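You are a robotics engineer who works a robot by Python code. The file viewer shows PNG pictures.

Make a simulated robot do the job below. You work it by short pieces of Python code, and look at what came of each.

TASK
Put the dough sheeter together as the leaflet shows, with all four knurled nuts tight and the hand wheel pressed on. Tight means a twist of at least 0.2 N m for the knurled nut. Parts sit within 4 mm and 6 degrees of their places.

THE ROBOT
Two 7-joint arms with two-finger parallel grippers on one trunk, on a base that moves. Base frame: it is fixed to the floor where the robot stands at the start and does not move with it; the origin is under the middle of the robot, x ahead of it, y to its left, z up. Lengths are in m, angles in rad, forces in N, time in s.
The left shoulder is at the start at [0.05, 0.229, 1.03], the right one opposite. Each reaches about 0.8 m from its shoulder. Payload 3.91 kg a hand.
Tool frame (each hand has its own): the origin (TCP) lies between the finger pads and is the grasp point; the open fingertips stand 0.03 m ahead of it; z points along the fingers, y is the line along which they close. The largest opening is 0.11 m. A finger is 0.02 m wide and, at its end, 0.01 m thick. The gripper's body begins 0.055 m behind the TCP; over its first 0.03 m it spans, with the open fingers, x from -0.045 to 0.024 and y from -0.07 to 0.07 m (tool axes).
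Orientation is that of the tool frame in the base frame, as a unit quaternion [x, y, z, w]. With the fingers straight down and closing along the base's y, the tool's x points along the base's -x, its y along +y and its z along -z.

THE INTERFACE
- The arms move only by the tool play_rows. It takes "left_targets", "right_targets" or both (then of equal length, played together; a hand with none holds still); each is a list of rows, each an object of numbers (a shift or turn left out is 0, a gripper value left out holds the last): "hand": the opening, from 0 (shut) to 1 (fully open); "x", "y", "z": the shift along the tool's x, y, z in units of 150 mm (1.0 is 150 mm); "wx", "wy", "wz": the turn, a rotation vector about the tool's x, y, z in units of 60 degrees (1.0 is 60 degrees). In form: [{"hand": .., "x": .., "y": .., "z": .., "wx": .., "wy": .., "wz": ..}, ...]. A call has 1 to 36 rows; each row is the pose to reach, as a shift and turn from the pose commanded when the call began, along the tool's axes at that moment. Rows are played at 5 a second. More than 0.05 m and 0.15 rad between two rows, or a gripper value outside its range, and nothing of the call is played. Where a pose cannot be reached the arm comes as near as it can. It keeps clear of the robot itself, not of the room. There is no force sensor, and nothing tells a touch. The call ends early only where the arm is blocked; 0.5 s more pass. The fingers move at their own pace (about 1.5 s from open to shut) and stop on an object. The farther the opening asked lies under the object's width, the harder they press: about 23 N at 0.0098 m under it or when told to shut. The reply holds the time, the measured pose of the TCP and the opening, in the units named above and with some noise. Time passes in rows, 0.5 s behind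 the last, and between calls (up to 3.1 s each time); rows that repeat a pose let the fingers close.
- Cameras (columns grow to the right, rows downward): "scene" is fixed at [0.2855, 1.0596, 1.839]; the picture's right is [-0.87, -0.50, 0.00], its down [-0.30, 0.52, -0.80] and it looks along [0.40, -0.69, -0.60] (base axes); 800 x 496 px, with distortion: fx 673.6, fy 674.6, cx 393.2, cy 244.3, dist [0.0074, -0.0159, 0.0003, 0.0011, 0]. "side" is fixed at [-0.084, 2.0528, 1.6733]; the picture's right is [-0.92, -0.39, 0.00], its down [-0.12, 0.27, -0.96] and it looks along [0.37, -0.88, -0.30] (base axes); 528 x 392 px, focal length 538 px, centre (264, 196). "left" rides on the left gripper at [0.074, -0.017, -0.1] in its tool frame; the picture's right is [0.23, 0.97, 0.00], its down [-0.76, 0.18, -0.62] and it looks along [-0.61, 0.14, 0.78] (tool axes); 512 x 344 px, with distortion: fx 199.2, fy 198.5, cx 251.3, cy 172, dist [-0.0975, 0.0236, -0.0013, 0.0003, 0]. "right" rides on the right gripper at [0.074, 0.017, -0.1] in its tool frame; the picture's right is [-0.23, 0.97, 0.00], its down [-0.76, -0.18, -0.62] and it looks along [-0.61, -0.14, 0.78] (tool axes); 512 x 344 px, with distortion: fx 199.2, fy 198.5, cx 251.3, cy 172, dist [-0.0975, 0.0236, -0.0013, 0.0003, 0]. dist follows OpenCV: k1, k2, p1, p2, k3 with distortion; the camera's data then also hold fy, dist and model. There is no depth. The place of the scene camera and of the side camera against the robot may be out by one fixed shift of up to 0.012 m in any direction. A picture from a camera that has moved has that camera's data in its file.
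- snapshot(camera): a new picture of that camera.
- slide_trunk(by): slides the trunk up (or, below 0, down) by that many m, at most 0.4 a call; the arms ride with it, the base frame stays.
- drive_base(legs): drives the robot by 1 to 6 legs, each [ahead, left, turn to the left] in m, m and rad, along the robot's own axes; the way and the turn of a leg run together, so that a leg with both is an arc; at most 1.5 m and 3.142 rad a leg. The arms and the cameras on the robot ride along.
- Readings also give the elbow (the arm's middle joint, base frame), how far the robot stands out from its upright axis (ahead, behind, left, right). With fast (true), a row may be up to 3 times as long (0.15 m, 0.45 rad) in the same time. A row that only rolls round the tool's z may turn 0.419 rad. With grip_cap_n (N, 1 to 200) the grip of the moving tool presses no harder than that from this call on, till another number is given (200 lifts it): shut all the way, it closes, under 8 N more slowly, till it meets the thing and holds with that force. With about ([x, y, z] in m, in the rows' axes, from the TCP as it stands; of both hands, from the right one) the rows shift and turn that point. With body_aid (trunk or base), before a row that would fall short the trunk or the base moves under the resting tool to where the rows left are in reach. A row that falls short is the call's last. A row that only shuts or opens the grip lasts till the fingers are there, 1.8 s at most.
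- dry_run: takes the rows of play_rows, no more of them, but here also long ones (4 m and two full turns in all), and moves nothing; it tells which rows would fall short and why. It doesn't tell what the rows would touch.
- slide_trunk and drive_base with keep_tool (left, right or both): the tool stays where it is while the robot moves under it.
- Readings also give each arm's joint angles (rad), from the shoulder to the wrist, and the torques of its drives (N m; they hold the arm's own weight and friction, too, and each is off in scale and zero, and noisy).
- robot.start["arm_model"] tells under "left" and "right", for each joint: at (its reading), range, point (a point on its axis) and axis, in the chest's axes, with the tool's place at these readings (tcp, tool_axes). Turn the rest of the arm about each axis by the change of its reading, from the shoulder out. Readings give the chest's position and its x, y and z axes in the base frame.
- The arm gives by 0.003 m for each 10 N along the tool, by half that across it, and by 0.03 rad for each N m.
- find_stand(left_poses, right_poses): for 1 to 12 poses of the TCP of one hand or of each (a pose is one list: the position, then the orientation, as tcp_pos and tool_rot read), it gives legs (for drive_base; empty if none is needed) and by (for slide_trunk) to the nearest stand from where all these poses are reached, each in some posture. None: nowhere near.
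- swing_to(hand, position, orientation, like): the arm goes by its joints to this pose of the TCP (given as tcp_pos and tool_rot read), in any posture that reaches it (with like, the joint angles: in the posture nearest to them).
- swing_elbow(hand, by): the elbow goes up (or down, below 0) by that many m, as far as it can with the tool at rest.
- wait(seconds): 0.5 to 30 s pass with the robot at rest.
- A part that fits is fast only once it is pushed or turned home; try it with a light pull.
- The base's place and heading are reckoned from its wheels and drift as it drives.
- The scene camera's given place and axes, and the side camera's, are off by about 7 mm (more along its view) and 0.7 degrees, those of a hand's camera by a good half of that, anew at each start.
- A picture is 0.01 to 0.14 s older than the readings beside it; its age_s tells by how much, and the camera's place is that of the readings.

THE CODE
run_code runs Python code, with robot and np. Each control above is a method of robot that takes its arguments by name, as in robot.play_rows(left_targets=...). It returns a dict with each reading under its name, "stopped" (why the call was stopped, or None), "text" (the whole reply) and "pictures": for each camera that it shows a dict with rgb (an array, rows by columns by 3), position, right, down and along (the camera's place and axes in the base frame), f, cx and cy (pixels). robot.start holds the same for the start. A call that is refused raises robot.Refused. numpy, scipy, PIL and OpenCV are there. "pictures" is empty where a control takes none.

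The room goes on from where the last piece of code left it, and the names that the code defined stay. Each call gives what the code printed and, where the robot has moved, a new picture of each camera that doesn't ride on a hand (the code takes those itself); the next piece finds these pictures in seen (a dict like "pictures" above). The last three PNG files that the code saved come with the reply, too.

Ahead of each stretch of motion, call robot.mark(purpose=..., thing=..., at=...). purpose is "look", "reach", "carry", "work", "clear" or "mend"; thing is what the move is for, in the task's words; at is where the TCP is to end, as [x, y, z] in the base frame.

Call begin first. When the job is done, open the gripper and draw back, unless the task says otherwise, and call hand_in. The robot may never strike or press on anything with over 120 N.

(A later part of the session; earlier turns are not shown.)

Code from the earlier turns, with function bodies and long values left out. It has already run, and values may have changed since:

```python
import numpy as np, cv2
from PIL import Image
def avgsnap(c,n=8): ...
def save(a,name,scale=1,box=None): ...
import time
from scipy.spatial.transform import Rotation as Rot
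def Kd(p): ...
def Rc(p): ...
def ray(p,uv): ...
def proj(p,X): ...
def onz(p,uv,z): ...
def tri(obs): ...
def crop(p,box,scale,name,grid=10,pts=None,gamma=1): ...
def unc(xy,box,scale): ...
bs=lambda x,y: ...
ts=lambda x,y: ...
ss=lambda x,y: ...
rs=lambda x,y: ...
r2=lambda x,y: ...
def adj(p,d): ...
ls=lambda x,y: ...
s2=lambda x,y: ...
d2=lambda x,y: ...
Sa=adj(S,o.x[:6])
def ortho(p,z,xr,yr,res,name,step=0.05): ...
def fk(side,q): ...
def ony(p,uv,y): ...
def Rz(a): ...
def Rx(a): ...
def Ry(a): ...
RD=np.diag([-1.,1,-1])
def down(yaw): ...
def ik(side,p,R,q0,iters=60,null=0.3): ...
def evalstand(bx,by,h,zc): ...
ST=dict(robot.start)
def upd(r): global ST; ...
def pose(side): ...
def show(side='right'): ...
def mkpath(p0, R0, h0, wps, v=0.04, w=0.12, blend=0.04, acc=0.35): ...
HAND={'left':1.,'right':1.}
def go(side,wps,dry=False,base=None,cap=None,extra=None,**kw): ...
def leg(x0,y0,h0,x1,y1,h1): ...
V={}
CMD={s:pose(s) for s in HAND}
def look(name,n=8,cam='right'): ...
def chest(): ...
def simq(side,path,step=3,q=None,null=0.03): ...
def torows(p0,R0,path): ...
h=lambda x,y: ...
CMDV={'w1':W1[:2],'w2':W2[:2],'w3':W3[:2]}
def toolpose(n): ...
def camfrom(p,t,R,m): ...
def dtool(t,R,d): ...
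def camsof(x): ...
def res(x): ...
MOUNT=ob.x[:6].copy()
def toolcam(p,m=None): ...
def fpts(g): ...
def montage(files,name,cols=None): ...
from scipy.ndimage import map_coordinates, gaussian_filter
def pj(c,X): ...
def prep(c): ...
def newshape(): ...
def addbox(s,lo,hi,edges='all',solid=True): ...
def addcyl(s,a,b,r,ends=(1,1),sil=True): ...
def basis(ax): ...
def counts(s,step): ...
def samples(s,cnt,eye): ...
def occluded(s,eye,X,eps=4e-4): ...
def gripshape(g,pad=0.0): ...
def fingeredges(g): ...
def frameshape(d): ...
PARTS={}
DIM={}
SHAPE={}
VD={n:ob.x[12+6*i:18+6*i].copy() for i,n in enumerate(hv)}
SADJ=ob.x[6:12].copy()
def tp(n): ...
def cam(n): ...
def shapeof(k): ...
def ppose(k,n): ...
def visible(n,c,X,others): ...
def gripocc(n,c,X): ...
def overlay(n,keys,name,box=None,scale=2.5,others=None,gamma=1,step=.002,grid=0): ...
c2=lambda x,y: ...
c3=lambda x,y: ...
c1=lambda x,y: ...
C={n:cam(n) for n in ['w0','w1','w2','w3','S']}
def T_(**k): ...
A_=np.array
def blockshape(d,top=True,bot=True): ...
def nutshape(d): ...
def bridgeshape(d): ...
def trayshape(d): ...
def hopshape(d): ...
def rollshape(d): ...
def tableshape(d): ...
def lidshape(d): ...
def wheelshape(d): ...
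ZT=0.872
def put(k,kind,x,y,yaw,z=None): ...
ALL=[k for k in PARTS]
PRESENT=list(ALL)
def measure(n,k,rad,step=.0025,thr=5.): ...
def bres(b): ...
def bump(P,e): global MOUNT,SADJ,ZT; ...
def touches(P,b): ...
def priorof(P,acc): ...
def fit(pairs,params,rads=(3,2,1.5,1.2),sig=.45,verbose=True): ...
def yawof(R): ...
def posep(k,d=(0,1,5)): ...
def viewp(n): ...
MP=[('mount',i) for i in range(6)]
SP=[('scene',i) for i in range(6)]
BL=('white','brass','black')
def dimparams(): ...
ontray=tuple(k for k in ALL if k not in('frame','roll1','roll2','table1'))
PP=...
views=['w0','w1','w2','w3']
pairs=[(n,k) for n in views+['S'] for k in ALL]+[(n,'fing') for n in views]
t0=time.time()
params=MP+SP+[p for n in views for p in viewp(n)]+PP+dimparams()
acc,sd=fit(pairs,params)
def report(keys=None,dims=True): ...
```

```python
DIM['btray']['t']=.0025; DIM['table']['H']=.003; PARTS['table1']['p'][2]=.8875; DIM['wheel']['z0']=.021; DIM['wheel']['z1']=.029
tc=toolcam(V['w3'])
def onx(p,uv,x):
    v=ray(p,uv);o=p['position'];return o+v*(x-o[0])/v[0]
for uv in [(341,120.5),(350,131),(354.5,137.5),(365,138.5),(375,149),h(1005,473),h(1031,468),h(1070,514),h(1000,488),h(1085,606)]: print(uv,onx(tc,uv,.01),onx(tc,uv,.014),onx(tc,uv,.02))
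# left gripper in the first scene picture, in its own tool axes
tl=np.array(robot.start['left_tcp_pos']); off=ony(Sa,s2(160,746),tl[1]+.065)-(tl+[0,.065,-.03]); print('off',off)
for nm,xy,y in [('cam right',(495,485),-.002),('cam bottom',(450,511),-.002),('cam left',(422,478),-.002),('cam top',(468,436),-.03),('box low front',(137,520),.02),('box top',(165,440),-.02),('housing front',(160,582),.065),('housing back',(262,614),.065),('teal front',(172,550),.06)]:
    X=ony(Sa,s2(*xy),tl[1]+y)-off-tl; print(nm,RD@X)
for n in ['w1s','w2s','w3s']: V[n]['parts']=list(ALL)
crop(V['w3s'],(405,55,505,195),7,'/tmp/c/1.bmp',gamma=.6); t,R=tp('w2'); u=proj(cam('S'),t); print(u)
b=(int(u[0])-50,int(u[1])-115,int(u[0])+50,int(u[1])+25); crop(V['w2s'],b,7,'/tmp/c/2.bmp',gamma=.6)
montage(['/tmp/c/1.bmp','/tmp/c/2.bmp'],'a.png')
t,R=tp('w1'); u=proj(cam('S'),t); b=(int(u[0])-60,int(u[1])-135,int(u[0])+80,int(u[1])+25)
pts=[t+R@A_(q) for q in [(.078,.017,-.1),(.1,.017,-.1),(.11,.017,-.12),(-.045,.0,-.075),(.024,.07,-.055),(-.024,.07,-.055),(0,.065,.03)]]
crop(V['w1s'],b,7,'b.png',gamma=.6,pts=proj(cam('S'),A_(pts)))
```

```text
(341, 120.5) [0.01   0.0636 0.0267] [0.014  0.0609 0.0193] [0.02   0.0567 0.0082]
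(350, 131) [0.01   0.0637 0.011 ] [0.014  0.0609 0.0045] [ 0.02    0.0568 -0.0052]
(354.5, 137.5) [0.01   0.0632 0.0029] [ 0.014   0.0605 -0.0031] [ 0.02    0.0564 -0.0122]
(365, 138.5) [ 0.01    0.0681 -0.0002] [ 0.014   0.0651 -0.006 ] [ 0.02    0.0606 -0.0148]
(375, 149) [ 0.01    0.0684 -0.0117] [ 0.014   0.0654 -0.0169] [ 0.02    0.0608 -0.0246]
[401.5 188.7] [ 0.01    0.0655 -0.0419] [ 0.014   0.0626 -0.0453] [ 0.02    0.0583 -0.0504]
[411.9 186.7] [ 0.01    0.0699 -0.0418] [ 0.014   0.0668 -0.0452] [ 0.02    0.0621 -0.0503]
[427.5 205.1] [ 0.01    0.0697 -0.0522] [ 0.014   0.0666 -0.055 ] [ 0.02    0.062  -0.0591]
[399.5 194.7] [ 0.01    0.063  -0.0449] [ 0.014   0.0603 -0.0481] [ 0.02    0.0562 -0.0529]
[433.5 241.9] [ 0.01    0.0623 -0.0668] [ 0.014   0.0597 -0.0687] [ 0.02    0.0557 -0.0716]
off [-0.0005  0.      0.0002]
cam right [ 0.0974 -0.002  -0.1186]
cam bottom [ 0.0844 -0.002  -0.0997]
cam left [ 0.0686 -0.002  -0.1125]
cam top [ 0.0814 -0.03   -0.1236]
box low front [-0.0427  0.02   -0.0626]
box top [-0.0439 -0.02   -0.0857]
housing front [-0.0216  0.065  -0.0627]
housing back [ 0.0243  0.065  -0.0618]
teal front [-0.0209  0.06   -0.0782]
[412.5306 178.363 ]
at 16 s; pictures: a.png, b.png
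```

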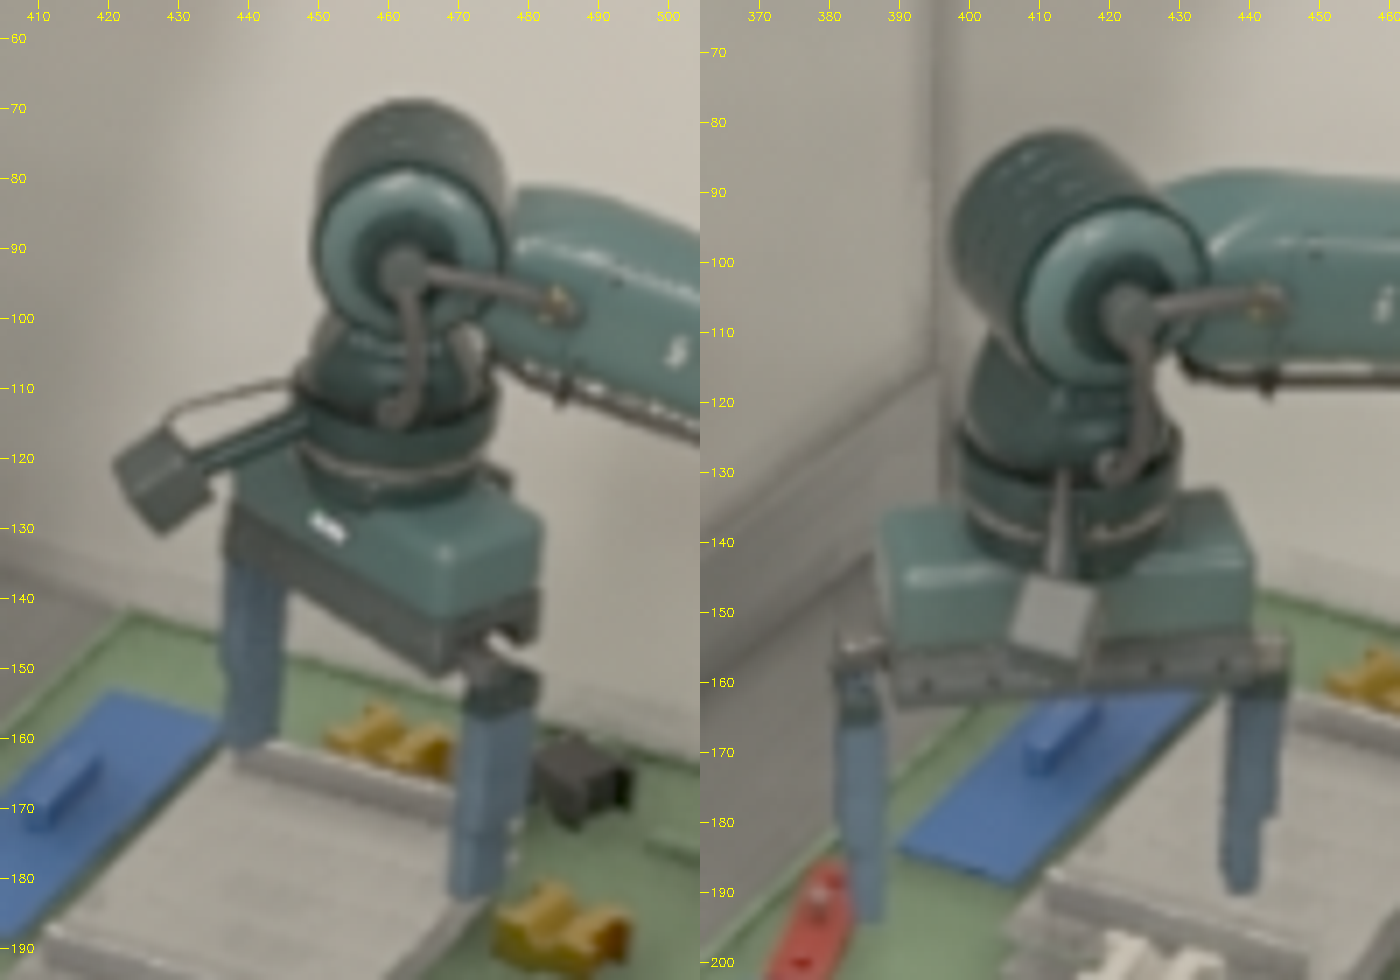

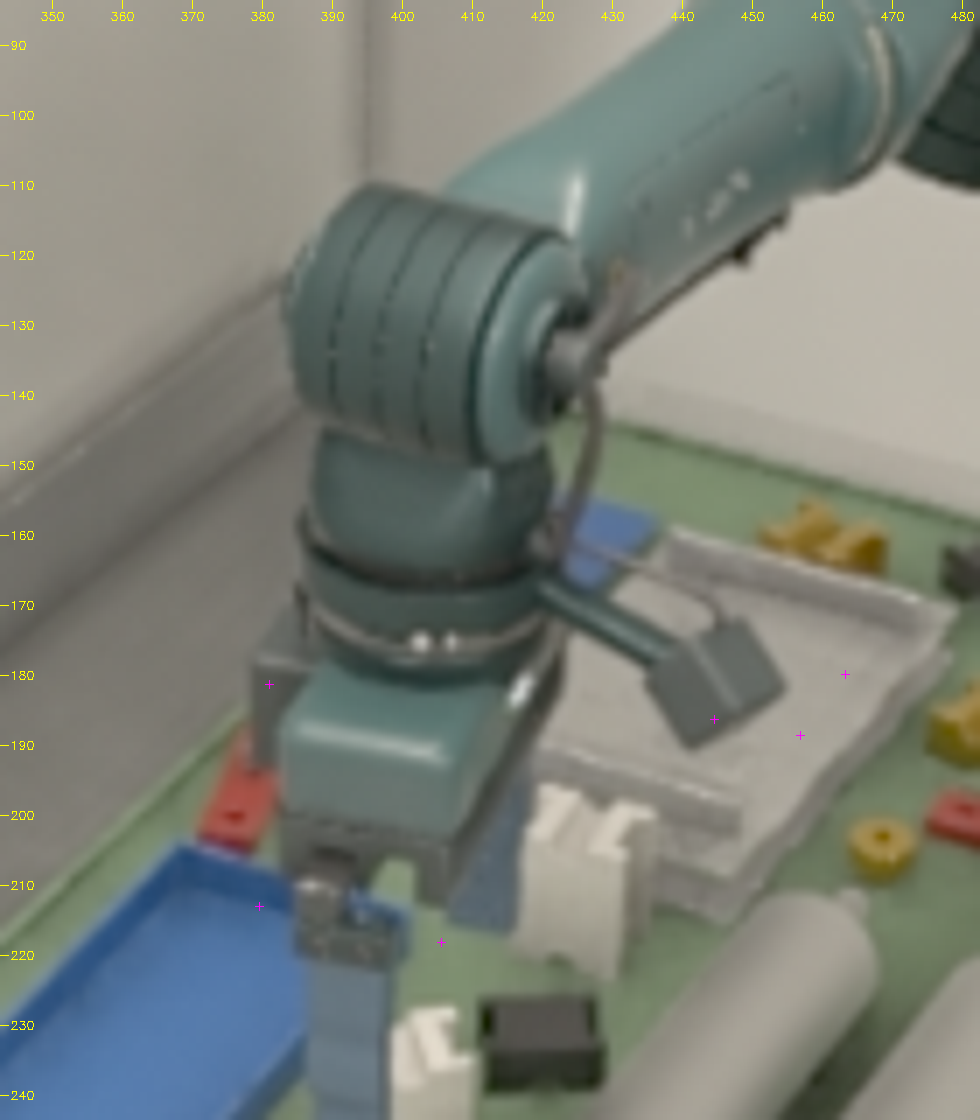

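```python
def look(name,n=8,cam='right'):
    p=avgsnap(cam,n); p['tcp']=pose('right'); p['st']=dict(ST); p['cam']=cam; p['parts']=list(PRESENT); V[name]=p
    if cam=='right': CMDV[name]=(CMD['right'][0].copy(),CMD['right'][1].copy())
    return p
def drift():
    p,R=pose('right'); pc,Rcm=CMD['right']; print('reading-cmd mm',np.round((p-pc)*1000,1),'mrad',np.round(Rot.from_matrix(R@Rcm.T).as_rotvec()*1000,1))
def near(n,r=.33):
    c=cam(n); return [k for k in V[n]['parts'] if np.linalg.norm((ppose(k,n)[0]-c['position'])[:2])<r+(.15 if k=='frame' else 0)]
def locate(n,free=(),dofs=(0,1,5),rads=(3,2,1.5,1.2),keys=None,extra=(),verbose=True):
    ks=keys or near(n); return fit([(n,k) for k in ks],viewp(n)+[p for k in free for p in posep(k,dofs)]+list(extra),rads,verbose=verbose)
robot.mark(purpose='reach',thing='blue flour tray',at=[0.961,-0.022,0.904])
Rg=down(np.radians(yawof(PARTS['btray']['R'])-90))
r=go('right',[((0.961,-0.022,0.968),Rg,.93)]); show(); drift()
look('bt0'); locate('bt0'); overlay('bt0',PRESENT,'a.png',(0,0,512,260),2.9,gamma=.8,step=.003)
```

```text
t 18.8 right [ 0.9611 -0.0205  0.9688] x [-0.0396  0.9992  0.0014] z [ 0.0014  0.0014 -1.    ] gap 0.103 
  q [1.826, 1.145, -1.852, 1.515, -1.464, 1.527, -0.813] tau [13.01, -2.41, 4.23, -0.92, -0.01, 0.04, 0.27] elbow [0.7342, -0.2201, 1.1683] chest [0.347, 0.1508, 1.1372]
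reading-cmd mm [0.1 1.5 0.8] mrad [ 1.4 -1.4  0. ]
bt0 white1:162/0.22 white2:33/0.42 black1:30/0.14 nutA:59/0.43 nutB:65/0.26 bridge2:48/0.68 btray:210/0.19 roll1:45/0.19 roll2:98/0.35 VD [-0.0007  0.0008  0.0019  0.0016 -0.0022 -0.0062]
at 19 s; pictures: scene, side, a.png
```

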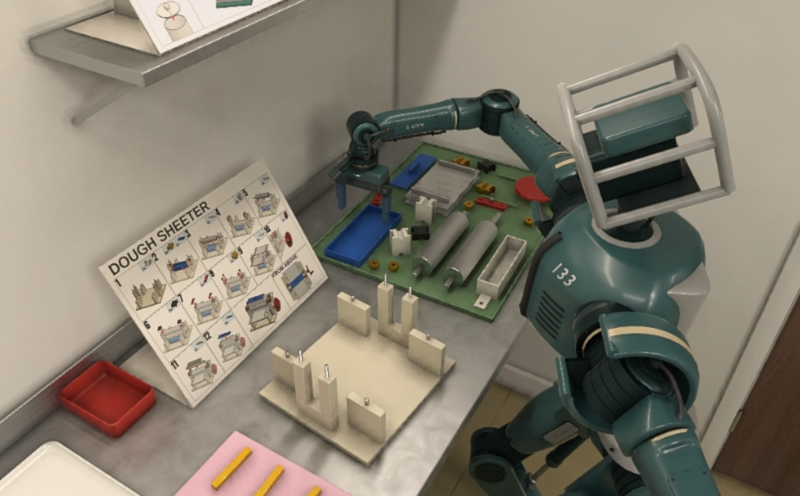

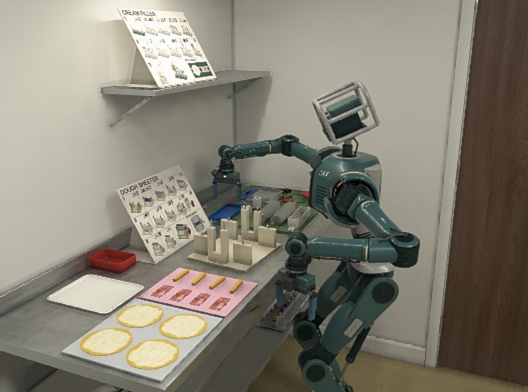

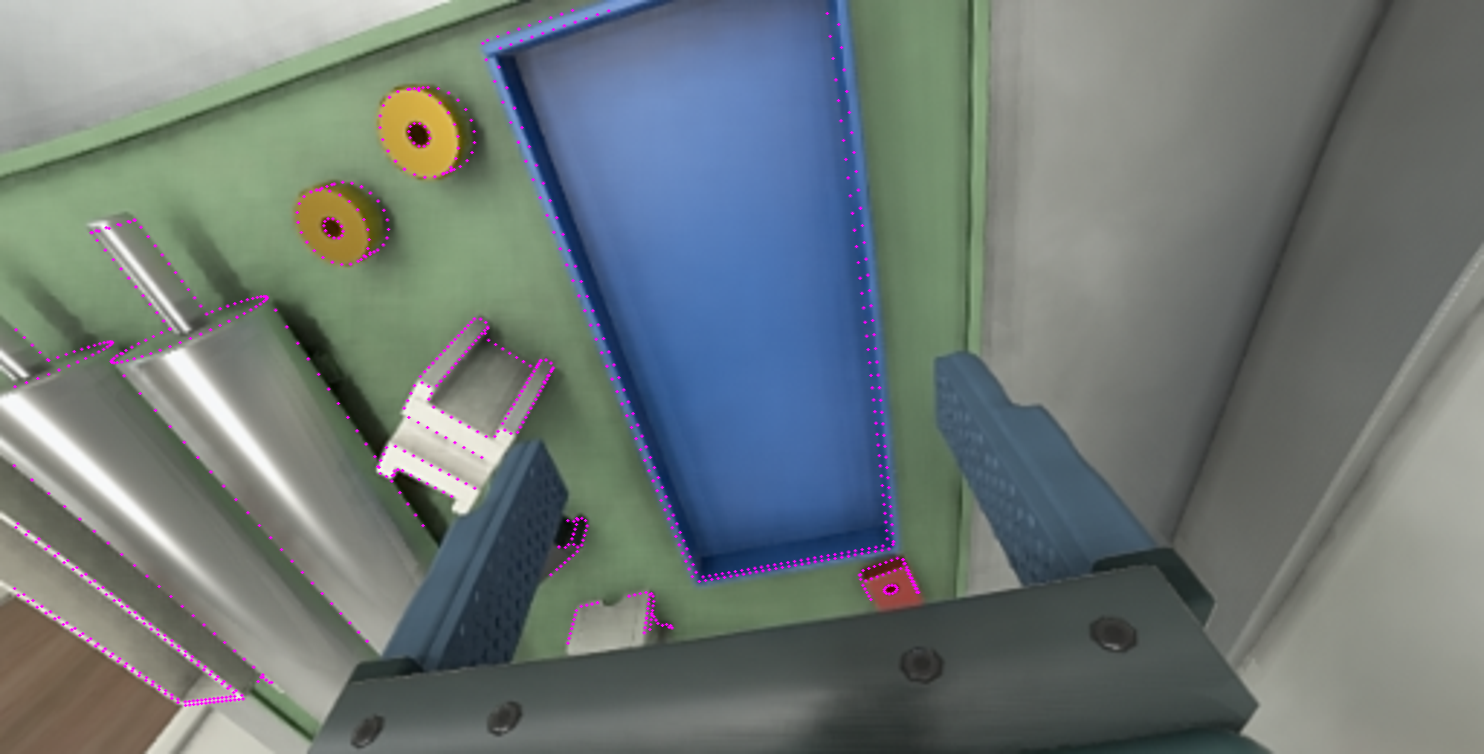

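```python
DIM['btray'].update(a=.047,b=.1035,H=.017,t=.003); PARTS['btray']['R']=Rz(np.radians(1.1)); PARTS['btray']['p'][0]=.9615
VD['bt0']=np.zeros(6)
views=['w0','w1','w2','w3','bt0']
FIXD={('btray','t'),('table','H'),('wheel','z0'),('hopper','t'),('table','tr'),('frame','rp'),('hopper','tt'),('frame','rs')}
DIM['frame'].update(rp=.004,rs=.0027); DIM['hopper']['t']=.003
def globalfit(views,parts,PP,rads=(2.5,1.5,1.2),scene=('S',)):
    pairs=[(n,k) for n in list(views)+list(scene) for k in V[n]['parts'] if k in parts]+[(n,'fing') for n in views]
    kinds={PARTS[k]['kind'] for k in parts}
    params=MP+SP+[p for n in views for p in viewp(n)]+[('dg',n) for n in views]+PP+[p for p in dimparams() if (p[1][0],p[2]) not in FIXD and kinds&set(p[1])]
    acc,sd=fit(pairs,params,rads); print('MOUNT',MOUNT,sd[:6],'SADJ',SADJ,'dg',[round(V[n].get('dg',0)*1000,2) for n in views])
globalfit(views,ALL,PP); report()
overlay('bt0',PRESENT,'a.png',(60,0,360,230),5,gamma=.8,step=.003)
```

```text
w0 frame:669/0.23 white1:92/0.19 white2:85/0.19 black1:62/0.16 brass1:56/0.14 brass2:43/0.17 nutA:35/0.13 nutB:35/0.14 nutC:35/0.14 bridge1:87/0.14 bridge2:83/0.19 btray:203/0.34 hopper:120/0.16 roll1:144/0.18 roll2:131/0.16 table1:214/0.26 table2:81/0.31 lid:70/0.11 fing:187/0.17 VD [-0.0004 -0.0009 -0.0002 -0.0007 -0.0007 -0.0026]
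w1 frame:650/0.15 white1:110/0.10 white2:106/0.20 black1:87/0.10 nutA:48/0.19 nutB:46/0.21 nutC:36/0.17 bridge1:11/0.14 bridge2:92/0.15 btray:204/0.31 hopper:12/0.16 roll1:151/0.15 roll2:153/0.17 table1:150/0.29 table2:73/0.41 lid:85/0.11 fing:173/0.15 VD [-0.0001  0.0004  0.0004  0.0009 -0.001   0.0006]
w2 white1:171/0.08 white2:159/0.18 black1:114/0.20 nutB:8/0.33 nutD:44/0.21 bridge1:42/0.14 bridge2:123/0.14 btray:272/0.13 hopper:169/0.13 roll1:117/0.10 roll2:77/0.17 table1:169/0.14 table2:115/0.13 lid:12/0.16 wheel:94/0.17 fing:193/0.26 VD [ 0.0008  0.0002 -0.0011 -0.0006 -0.0028 -0.0001]
w3 white2:100/0.16 black2:31/0.27 brass1:118/0.18 nutC:59/0.19 bridge1:147/0.09 hopper:199/0.18 roll1:115/0.12 roll2:109/0.22 table1:305/0.10 table2:38/0.08 lid:140/0.09 wheel:34/0.07 fing:166/0.21 VD [ 0.0004  0.0001 -0.0001  0.001  -0.0012 -0.0011]
bt0 white1:164/0.13 white2:34/0.26 black1:29/0.13 nutA:63/0.18 nutB:70/0.18 bridge2:48/0.17 btray:253/0.16 hopper:130/0.44 roll1:41/0.09 roll2:94/0.16 fing:169/0.25 VD [-0.0007  0.0003  0.001   0.001  -0.0029 -0.0034]
S frame:1083/0.22 white1:110/0.23 white2:102/0.27 black1:66/0.20 black2:54/0.27 brass1:69/0.30 brass2:54/0.30 nutA:43/0.22 nutB:42/0.20 nutC:38/0.27 nutD:36/0.31 bridge1:102/0.18 bridge2:103/0.23 btray:298/0.33 hopper:291/0.39 roll1:153/0.18 roll2:138/0.25 table1:260/0.41 table2:109/0.31 lid:102/0.12 wheel:112/0.28 VD None
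MOUNT [ 0.0041  0.0004  0.0002  0.0015 -0.0021  0.0051] [0.0002 0.0002 0.0002 0.0009 0.0012 0.0014] SADJ [-0.0022  0.0002 -0.0111 -0.0009  0.0126 -0.0116] dg [np.float64(0.51), np.float64(0.51), np.float64(0.28), np.float64(0.46), np.float64(0.25)]
   frame [0.7416 0.3511 0.874 ] yaw -6.27
  white1 [ 0.8645 -0.0236  0.8679] yaw 40.76
  white2 [ 0.8721 -0.1683  0.8679] yaw 6.17
  black1 [ 0.85   -0.0979  0.8679] yaw 33.58
  black2 [ 0.8351 -0.4624  0.8679] yaw -25.48
  brass1 [ 0.7935 -0.3548  0.8679] yaw -9.86
  brass2 [ 0.905  -0.4424  0.8679] yaw -11.95
    nutA [0.8435 0.0434 0.8679] yaw 0.00
    nutB [0.8838 0.0601 0.8679] yaw 0.00
    nutC [ 0.7983 -0.2632  0.8679] yaw 0.00
    nutD [ 0.6432 -0.2726  0.8679] yaw 0.00
 bridge1 [ 0.7556 -0.3049  0.8679] yaw 2.52
 bridge2 [ 1.0195 -0.1922  0.8679] yaw -73.81
   btray [ 0.9625 -0.0269  0.8679] yaw 2.34
  hopper [ 0.6306 -0.0675  0.8679] yaw 1.35
   roll1 [ 0.7092 -0.0732  0.8912] yaw 0.83
   roll2 [ 0.7839 -0.072   0.8912] yaw 0.84
  table1 [ 0.8921 -0.305   0.8873] yaw 0.81
  table2 [ 0.8922 -0.3074  0.8679] yaw 0.80
     lid [ 0.9996 -0.3469  0.8679] yaw 0.89
   wheel [ 0.6726 -0.399   0.8679] yaw -160.93
frame {'pa': 124.1, 'pb': 139.0, 'pt': 10.0, 'vp': 117.7, 'pv': 9.3, 'us': 27.7, 'pu': 11.8, 'hs': 33.4, 'hp': 124.6, 'ls': 28.1, 'rs': 2.7, 'w0': 50.1, 'w1': 121.0, 'vw': 91.8, 'wv': 7.4, 'hw': 74.7, 'up': 87.1, 'lp': 12.2, 'rp': 4.0}
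white {'a': 20.9, 'b': 16.0, 'c': 15.1, 'f': 10.7, 'H': 51.2, 'g': 6.7}
brass {'a': 20.9, 'b': 16.0, 'c': 15.1, 'f': 10.7, 'H': 19.1, 'g': 6.7}
black {'a': 20.9, 'b': 16.0, 'c': 15.1, 'f': 10.7, 'H': 18.5, 'g': 6.7}
nut {'r': 11.4, 'H': 14.3, 'rh': 3.1}
bridge {'a': 39.8, 'b': 11.1, 'H': 7.5, 'lp': 12.1, 'rp': 3.6, 'us': 27.7, 'rh': 3.2}
btray {'a': 46.9, 'b': 104.7, 'H': 18.3, 't': 3.0}
hopper {'a': 23.9, 'b': 89.7, 'H': 37.6, 't': 3.0, 'ta': 12.0, 'tb': 131.6, 'tt': 2.7, 'vh': 118.0, 'rh': 4.4}
roll1 {'b': 100.3, 'r': 25.0, 'l1': 135.0, 'l2': 171.0, 'rs': 5.8}
roll2 {'b': 100.3, 'r': 25.0, 'l1': 135.0, 'l2': 136.1, 'rs': 5.8}
table {'a': 59.5, 'b': 104.3, 'H': 3.0, 'r0': -51.6, 'r1': 52.0, 'vr': 81.5, 'tr': 1.5, 'hr': 12.7, 'uh': -0.0, 'vh': 90.5, 'rh': 4.9}
lid {'a': 25.7, 'b': 91.7, 'z0': 5.0, 'H': 6.3, 'ha': 5.6, 'hb': 24.7, 'hh': 15.3}
wheel {'z0': 21.0, 'z1': 28.0, 'r': 54.6, 'e': 40.4, 'z2': 68.0, 'rh': 8.4, 'rb': 14.0}
at 19 s; pictures: a.png
```

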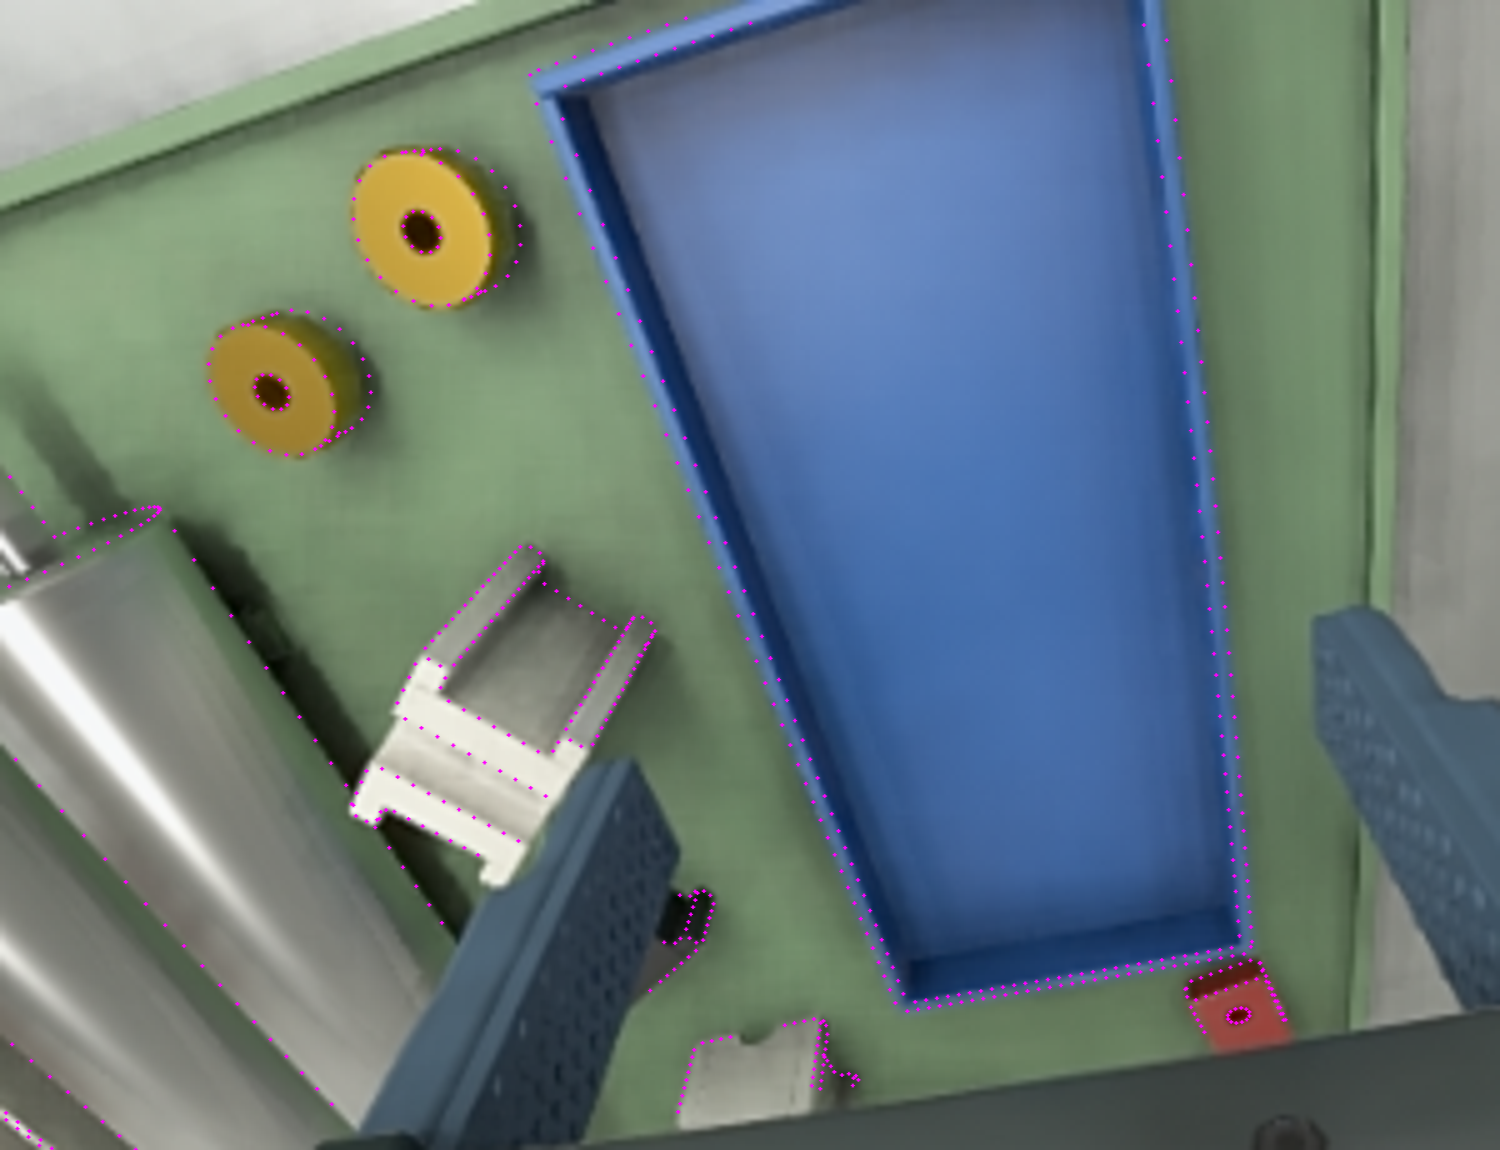

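```python
def grip(h,cap=None,side='right',n=1):
    a={side+'_targets':[{'hand':float(h)}]*n}
    if cap: a['grip_cap_n']=cap
    r=upd(robot.play_rows(**a)); HAND[side]=h; return r
def corr(n,p,R):
    # command that brings the true tool to (p,R), given the offset seen in view n
    d=VD[n]; return np.array(p)-d[:3],Rot.from_rotvec(-d[3:]).as_matrix()@R
PARTS['btray']['p'][:2]=[.9623,-.0275]; DIM['btray'].update(a=.0464,b=.1037,H=.0175); PARTS['btray']['p'][2]=.8685
p,R=corr('bt0',(.9623,-.0255,.9035),down(np.radians(2.3-90)))
go('right',[(p,R,.93)],v=.025,extra=[0.]); show(); drift()
look('bt1'); save(V['bt1']['rgb'],'a.png',2.5)
```

```text
t 21.3 right [ 0.9613 -0.0265  0.9025] x [-0.0467  0.9989  0.0001] z [-0.0028 -0.0001 -1.    ] gap 0.0934 
  q [1.688, 1.14, -1.878, 1.492, -1.503, 1.377, -0.838] tau [12.96, -1.7, 3.88, -1.31, 0.05, 0.14, 0.22] elbow [0.7397, -0.2201, 1.1487] chest [0.347, 0.1508, 1.1372]
reading-cmd mm [-1.7 -0.7  0. ] mrad [ 0.9 -0.1  3.1]
at 21 s; pictures: scene, side, a.png
```

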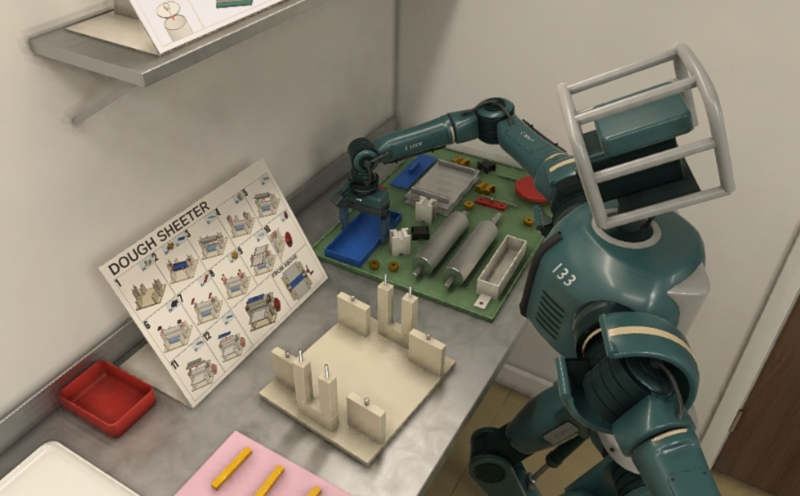

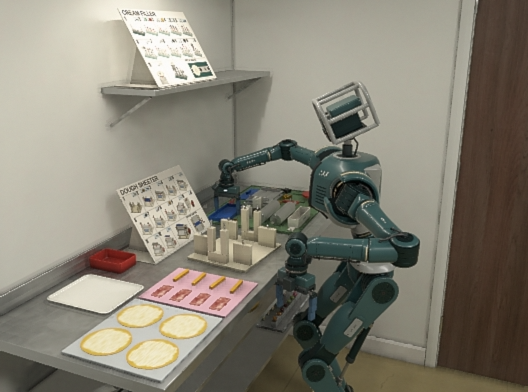

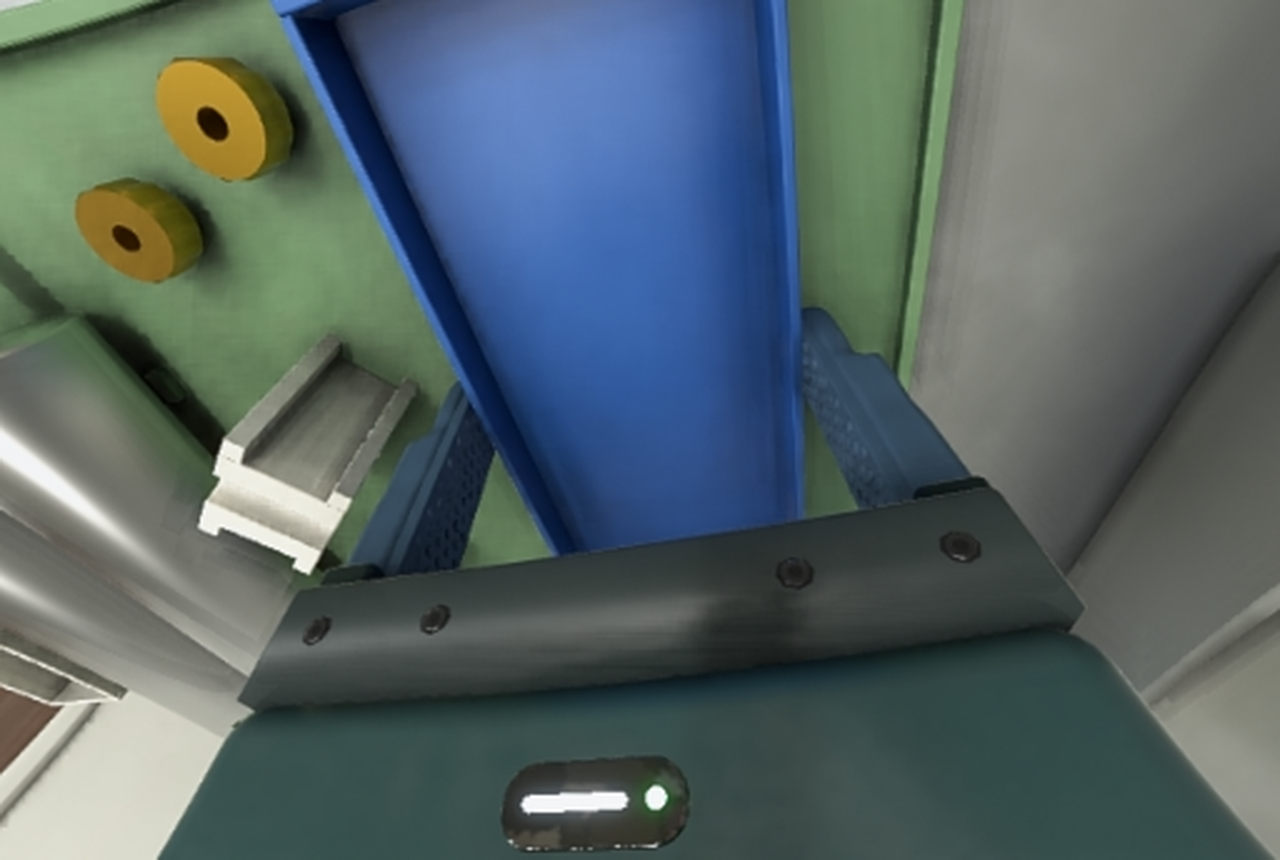

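```python
def attach(k,n):
    t,R=tp(n); P=PARTS[k]; PARTS[k+'@']=dict(kind=P['kind'],p=R.T@(P['p']-t),R=R.T@P['R'],intool=True)
    PRESENT.remove(k); PRESENT.append(k+'@'); print(k,'in tool',PARTS[k+'@']['p'],Rot.from_matrix(PARTS[k+'@']['R']).as_rotvec())
def detach(k,p,R):
    PARTS[k+'!']=dict(kind=PARTS[k]['kind'],p=np.array(p,float),R=R); PRESENT.remove(k+'@'); PRESENT.append(k+'!')
def F(u,v,z): P=PARTS['frame']; return P['p']+P['R']@A_([u,v,z])
def FR(a=0): return PARTS['frame']['R']@Rz(a)
def toolfor(k,p,R):
    P=PARTS[k+'@']; Rt=R@P['R'].T; return np.array(p)-Rt@P['p'],Rt
DIM['btray']['a']=.047
locate('bt1',keys=['nutA','nutB','white1','roll2']); attach('btray','bt1')
robot.mark(purpose='carry',thing='blue flour tray',at=[float(a) for a in toolfor('btray',F(0,0,0),FR())[0]])
p1,R1=toolfor('btray',F(0,0,.17),FR()); p0,R0_=CMD['right']
wps=[(p0+[0,0,.075],R0_),((.90,.05,1.085),R0_),((.80,.24,1.09),R1),(p1,R1)]
go('right',wps,blend=.05); show(); drift()
look('bt2'); locate('bt2',keys=['frame'],rads=(4,2.5,1.5)); overlay('bt2',PRESENT,'a.png',(0,0,512,260),2.9,gamma=.8,step=.003)
```

```text
bt1 nutA:70/0.17 nutB:88/0.19 white1:256/0.18 roll2:30/0.13 VD [-0.0005 -0.0009  0.0001  0.0001 -0.0025  0.0007]
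btray in tool [-0.0007 -0.0002  0.0341] [-2.2174 -2.2251  0.0014]
t 25.1 right [0.7405 0.3495 1.0783] x [0.1059 0.9944 0.0001] z [ 0.0028 -0.0001 -1.    ] gap 0.0934 
  q [1.976, 0.195, -1.681, 1.485, -1.176, 1.58, 0.246] tau [15.71, 0.98, 4.35, -3.62, -0.01, -0.02, 0.19] elbow [0.7626, 0.0495, 1.2578] chest [0.3464, 0.1509, 1.1374]
reading-cmd mm [-1.4 -2.3  0.2] mrad [ 0.6 -3.4 -0.1]
bt2 frame:63/0.29 VD [ 0.0011 -0.0011  0.0006 -0.0042 -0.0064 -0.0015]
at 25 s; pictures: scene, side, a.png
```

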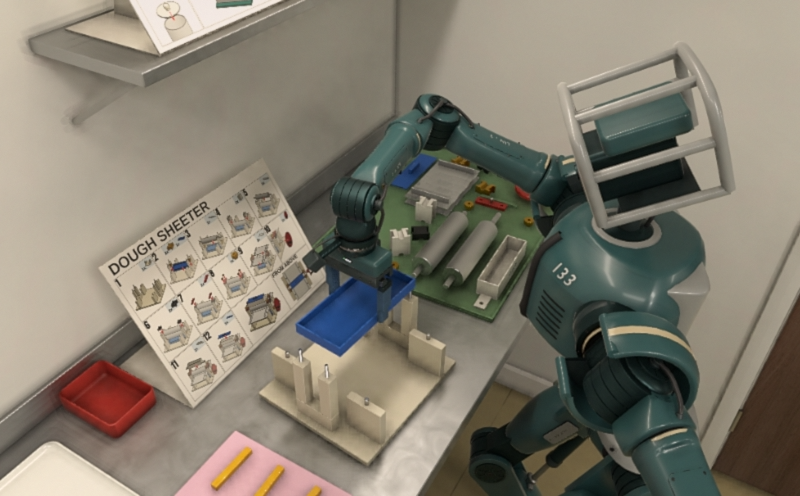

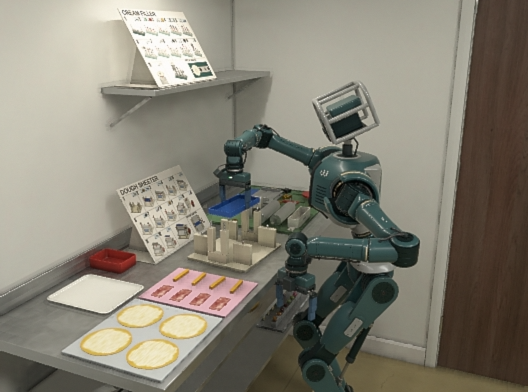

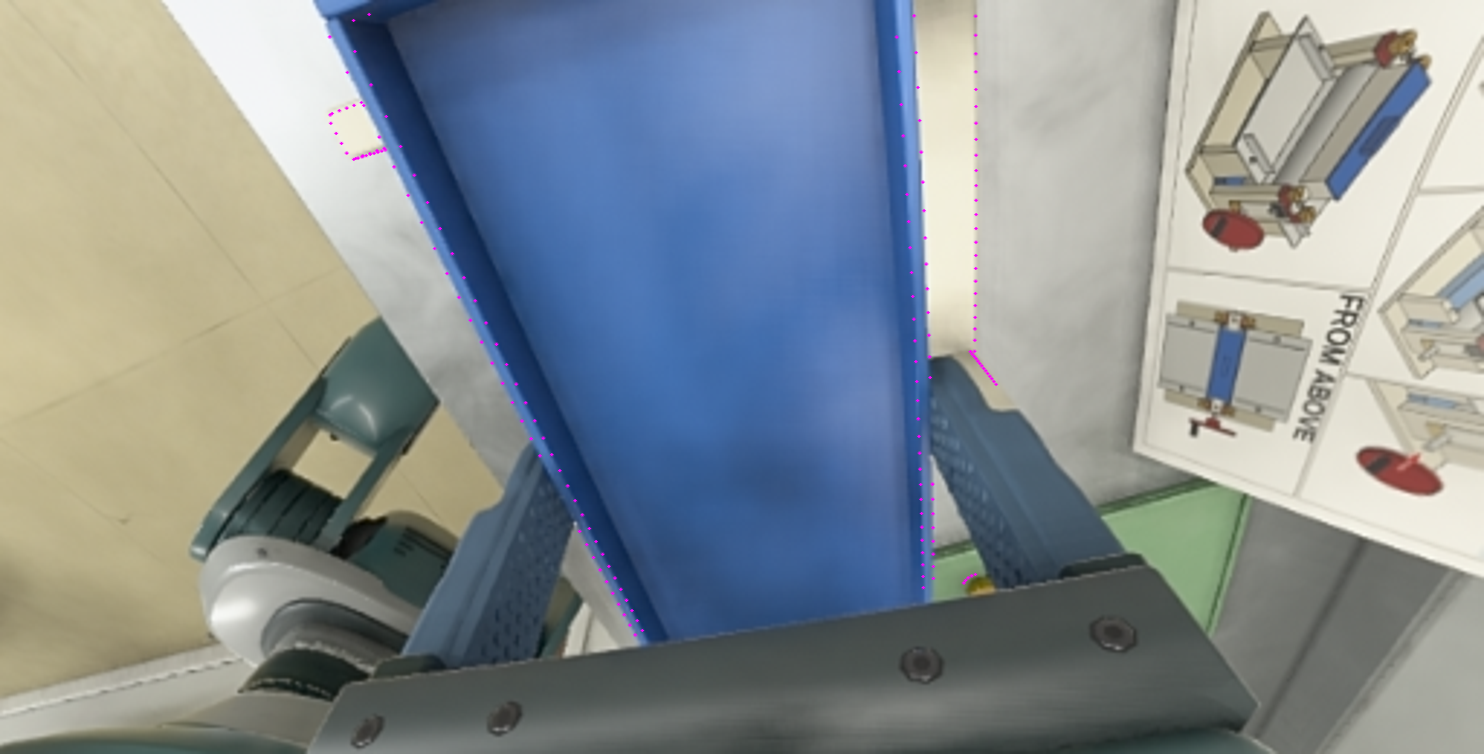

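```python
def looks(name,handview,n=8):
    p=look(name,n,'scene'); p['hv']=handview; return p
_tp=tp
def tp(n):
    n=V[n].get('hv',n); return dtool(*toolpose(n),VD.get(n,np.zeros(6)))
def touches(P,b):
    sc=V[b['n']]['f']>600
    if P[0]=='mount': return not sc
    if P[0]=='scene': return sc
    if P[0]=='view': return b['k']!='fing' and (P[1]==b['n'] or (P[1]==V[b['n']].get('hv') and PARTS[b['k']].get('intool',False)))
    if P[0]=='dg': return P[1]==b['n'] and b['k']=='fing'
    if b['k']=='fing': return False
    if P[0]=='dim': return PARTS[b['k']]['kind'] in P[1]
    return b['k'] in P[1]
def gripocc(n,c,X):
    if V[n]['f']>600 and 'hv' not in V[n]: return np.zeros(len(X),bool)
    t,R=tp(n); s=gripshape(V[n]['st']['right_finger_gap'],.001)
    if V[n]['f']>600:
        addbox(s,A_([.05,-.005,-.135]),A_([.1,.04,-.095]),''); addcyl(s,(0,0,-.1),(0,0,-.23),.04)
        e=A_(V[n]['st']['right_elbow']); addcyl(s,(0,0,-.19),R.T@(e-t),.05)
    return occluded(s,R.T@(c['position']-t),(X-t)@R,0)
looks('bt2s','bt2')
VD['bt2']=np.zeros(6)
acc,sd=fit([('bt2','frame'),('bt2','btray@'),('bt2s','btray@')],viewp('bt2')+posep('btray@',(0,1,2,3,4,5)),(4,3,2,1.5)); print(acc,sd)
p,R=ppose('btray@','bt2'); print('tray in frame',FR().T@(p-F(0,0,0)),Rot.from_matrix(FR().T@R).as_rotvec())
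overlay('bt2',['frame','btray@'],'/tmp/c/1.bmp',(100,0,360,240),3.5,gamma=.8,step=.003); overlay('bt2s',['frame','btray@'],'/tmp/c/2.bmp',(280,260,440,420),5,gamma=.8,step=.003); montage(['/tmp/c/1.bmp','/tmp/c/2.bmp'],'a.png')
Image.fromarray(np.clip(V['bt2']['rgb'],0,255).astype(np.uint8)).crop((385,0,512,200)).resize((127*7,200*7),Image.LANCZOS).rotate(90,expand=True).save('b.png')
```

```text
bt2 frame:63/0.33 btray@:110/0.27 VD [ 0.0006 -0.0014  0.0006 -0.0033 -0.008  -0.0026]
bt2s btray@:241/0.29 VD None
[ 0.0006 -0.0014  0.0006 -0.0033 -0.008  -0.0026  0.0013  0.0001 -0.0001  0.0003  0.0017 -0.0001] [0.0003 0.0003 0.0004 0.002  0.0015 0.0017 0.0003 0.0001 0.0002 0.0109 0.0027 0.0012]
tray in frame [ 0.0012 -0.0001  0.1708] [-0.0008 -0.008  -0.0025]
at 25 s; pictures: a.png, b.png
```

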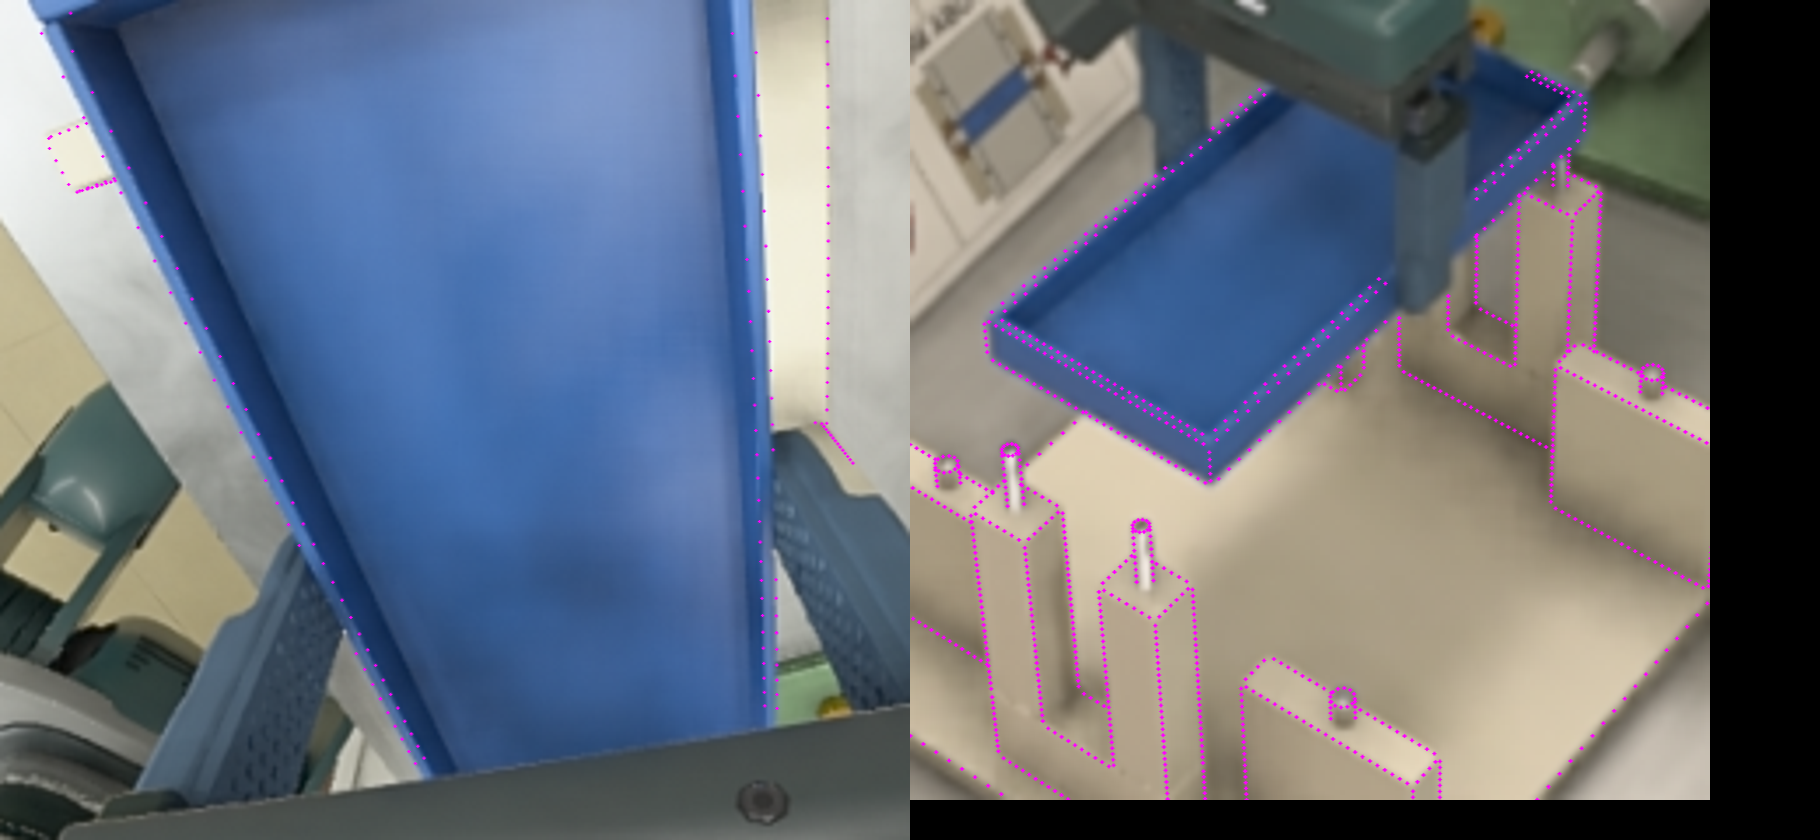

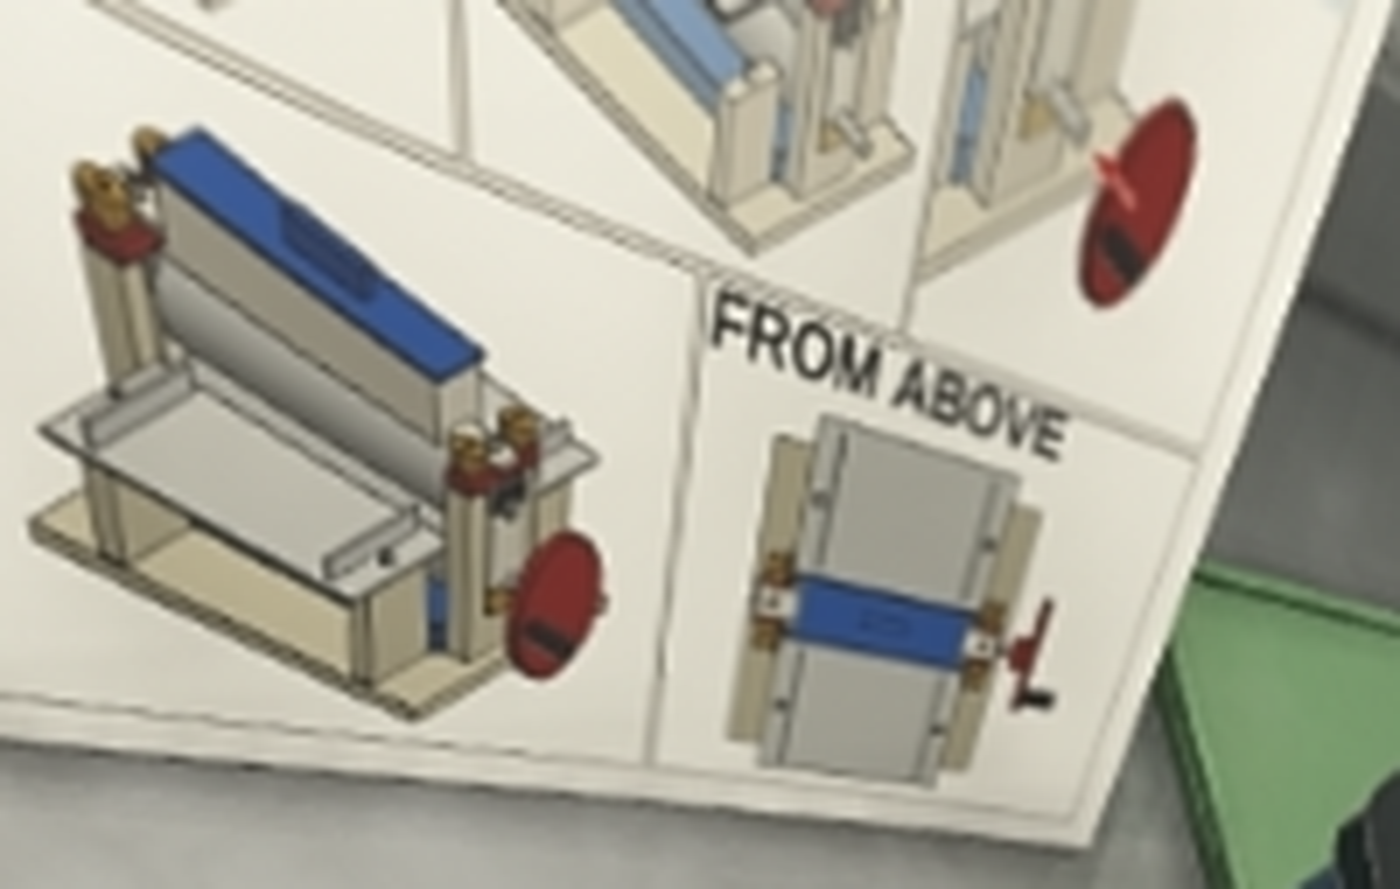

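```python
pc,Rcm=CMD['right']
go('right',[(pc+FR()@[-.0006,0,-.155],Rcm),(pc+FR()@[-.0006,0,-.1705],Rcm,None,.35)],v=.03,blend=.005); show(); drift()
look('bt3'); looks('bt3s','bt3'); locate('bt3',keys=['frame'],rads=(4,2.5,1.5))
p,R=ppose('btray@','bt3'); print('tray in frame',FR().T@(p-F(0,0,0)),Rot.from_matrix(FR().T@R).as_rotvec())
overlay('bt3',['frame','btray@'],'a.png',(0,0,512,260),2.9,gamma=.8,step=.003); overlay('bt3s',['frame','btray@'],'b.png',(260,280,460,470),5,gamma=.8,step=.003)
```

```text
t 27.4 right [0.7406 0.3523 0.91  ] x [ 0.1045  0.9945 -0.0013] z [ 0.0013 -0.0015 -1.    ] gap 0.0934 
  q [1.723, 0.173, -1.878, 1.557, -1.412, 1.297, 0.314] tau [13.52, -0.5, 3.08, -1.27, -0.27, -0.4, 0.39] elbow [0.7796, 0.0628, 1.1784] chest [0.3457, 0.1512, 1.1379]
reading-cmd mm [-0.7  0.4  2.4] mrad [-0.7 -1.9  1.3]
bt3 frame:161/0.16 VD [-0.0007  0.0009  0.0009 -0.0028  0.0024 -0.0001]
tray in frame [-0.0014  0.002   0.0005] [-0.0013  0.0024 -0.    ]
at 27 s; pictures: scene, side, a.png, b.png
```

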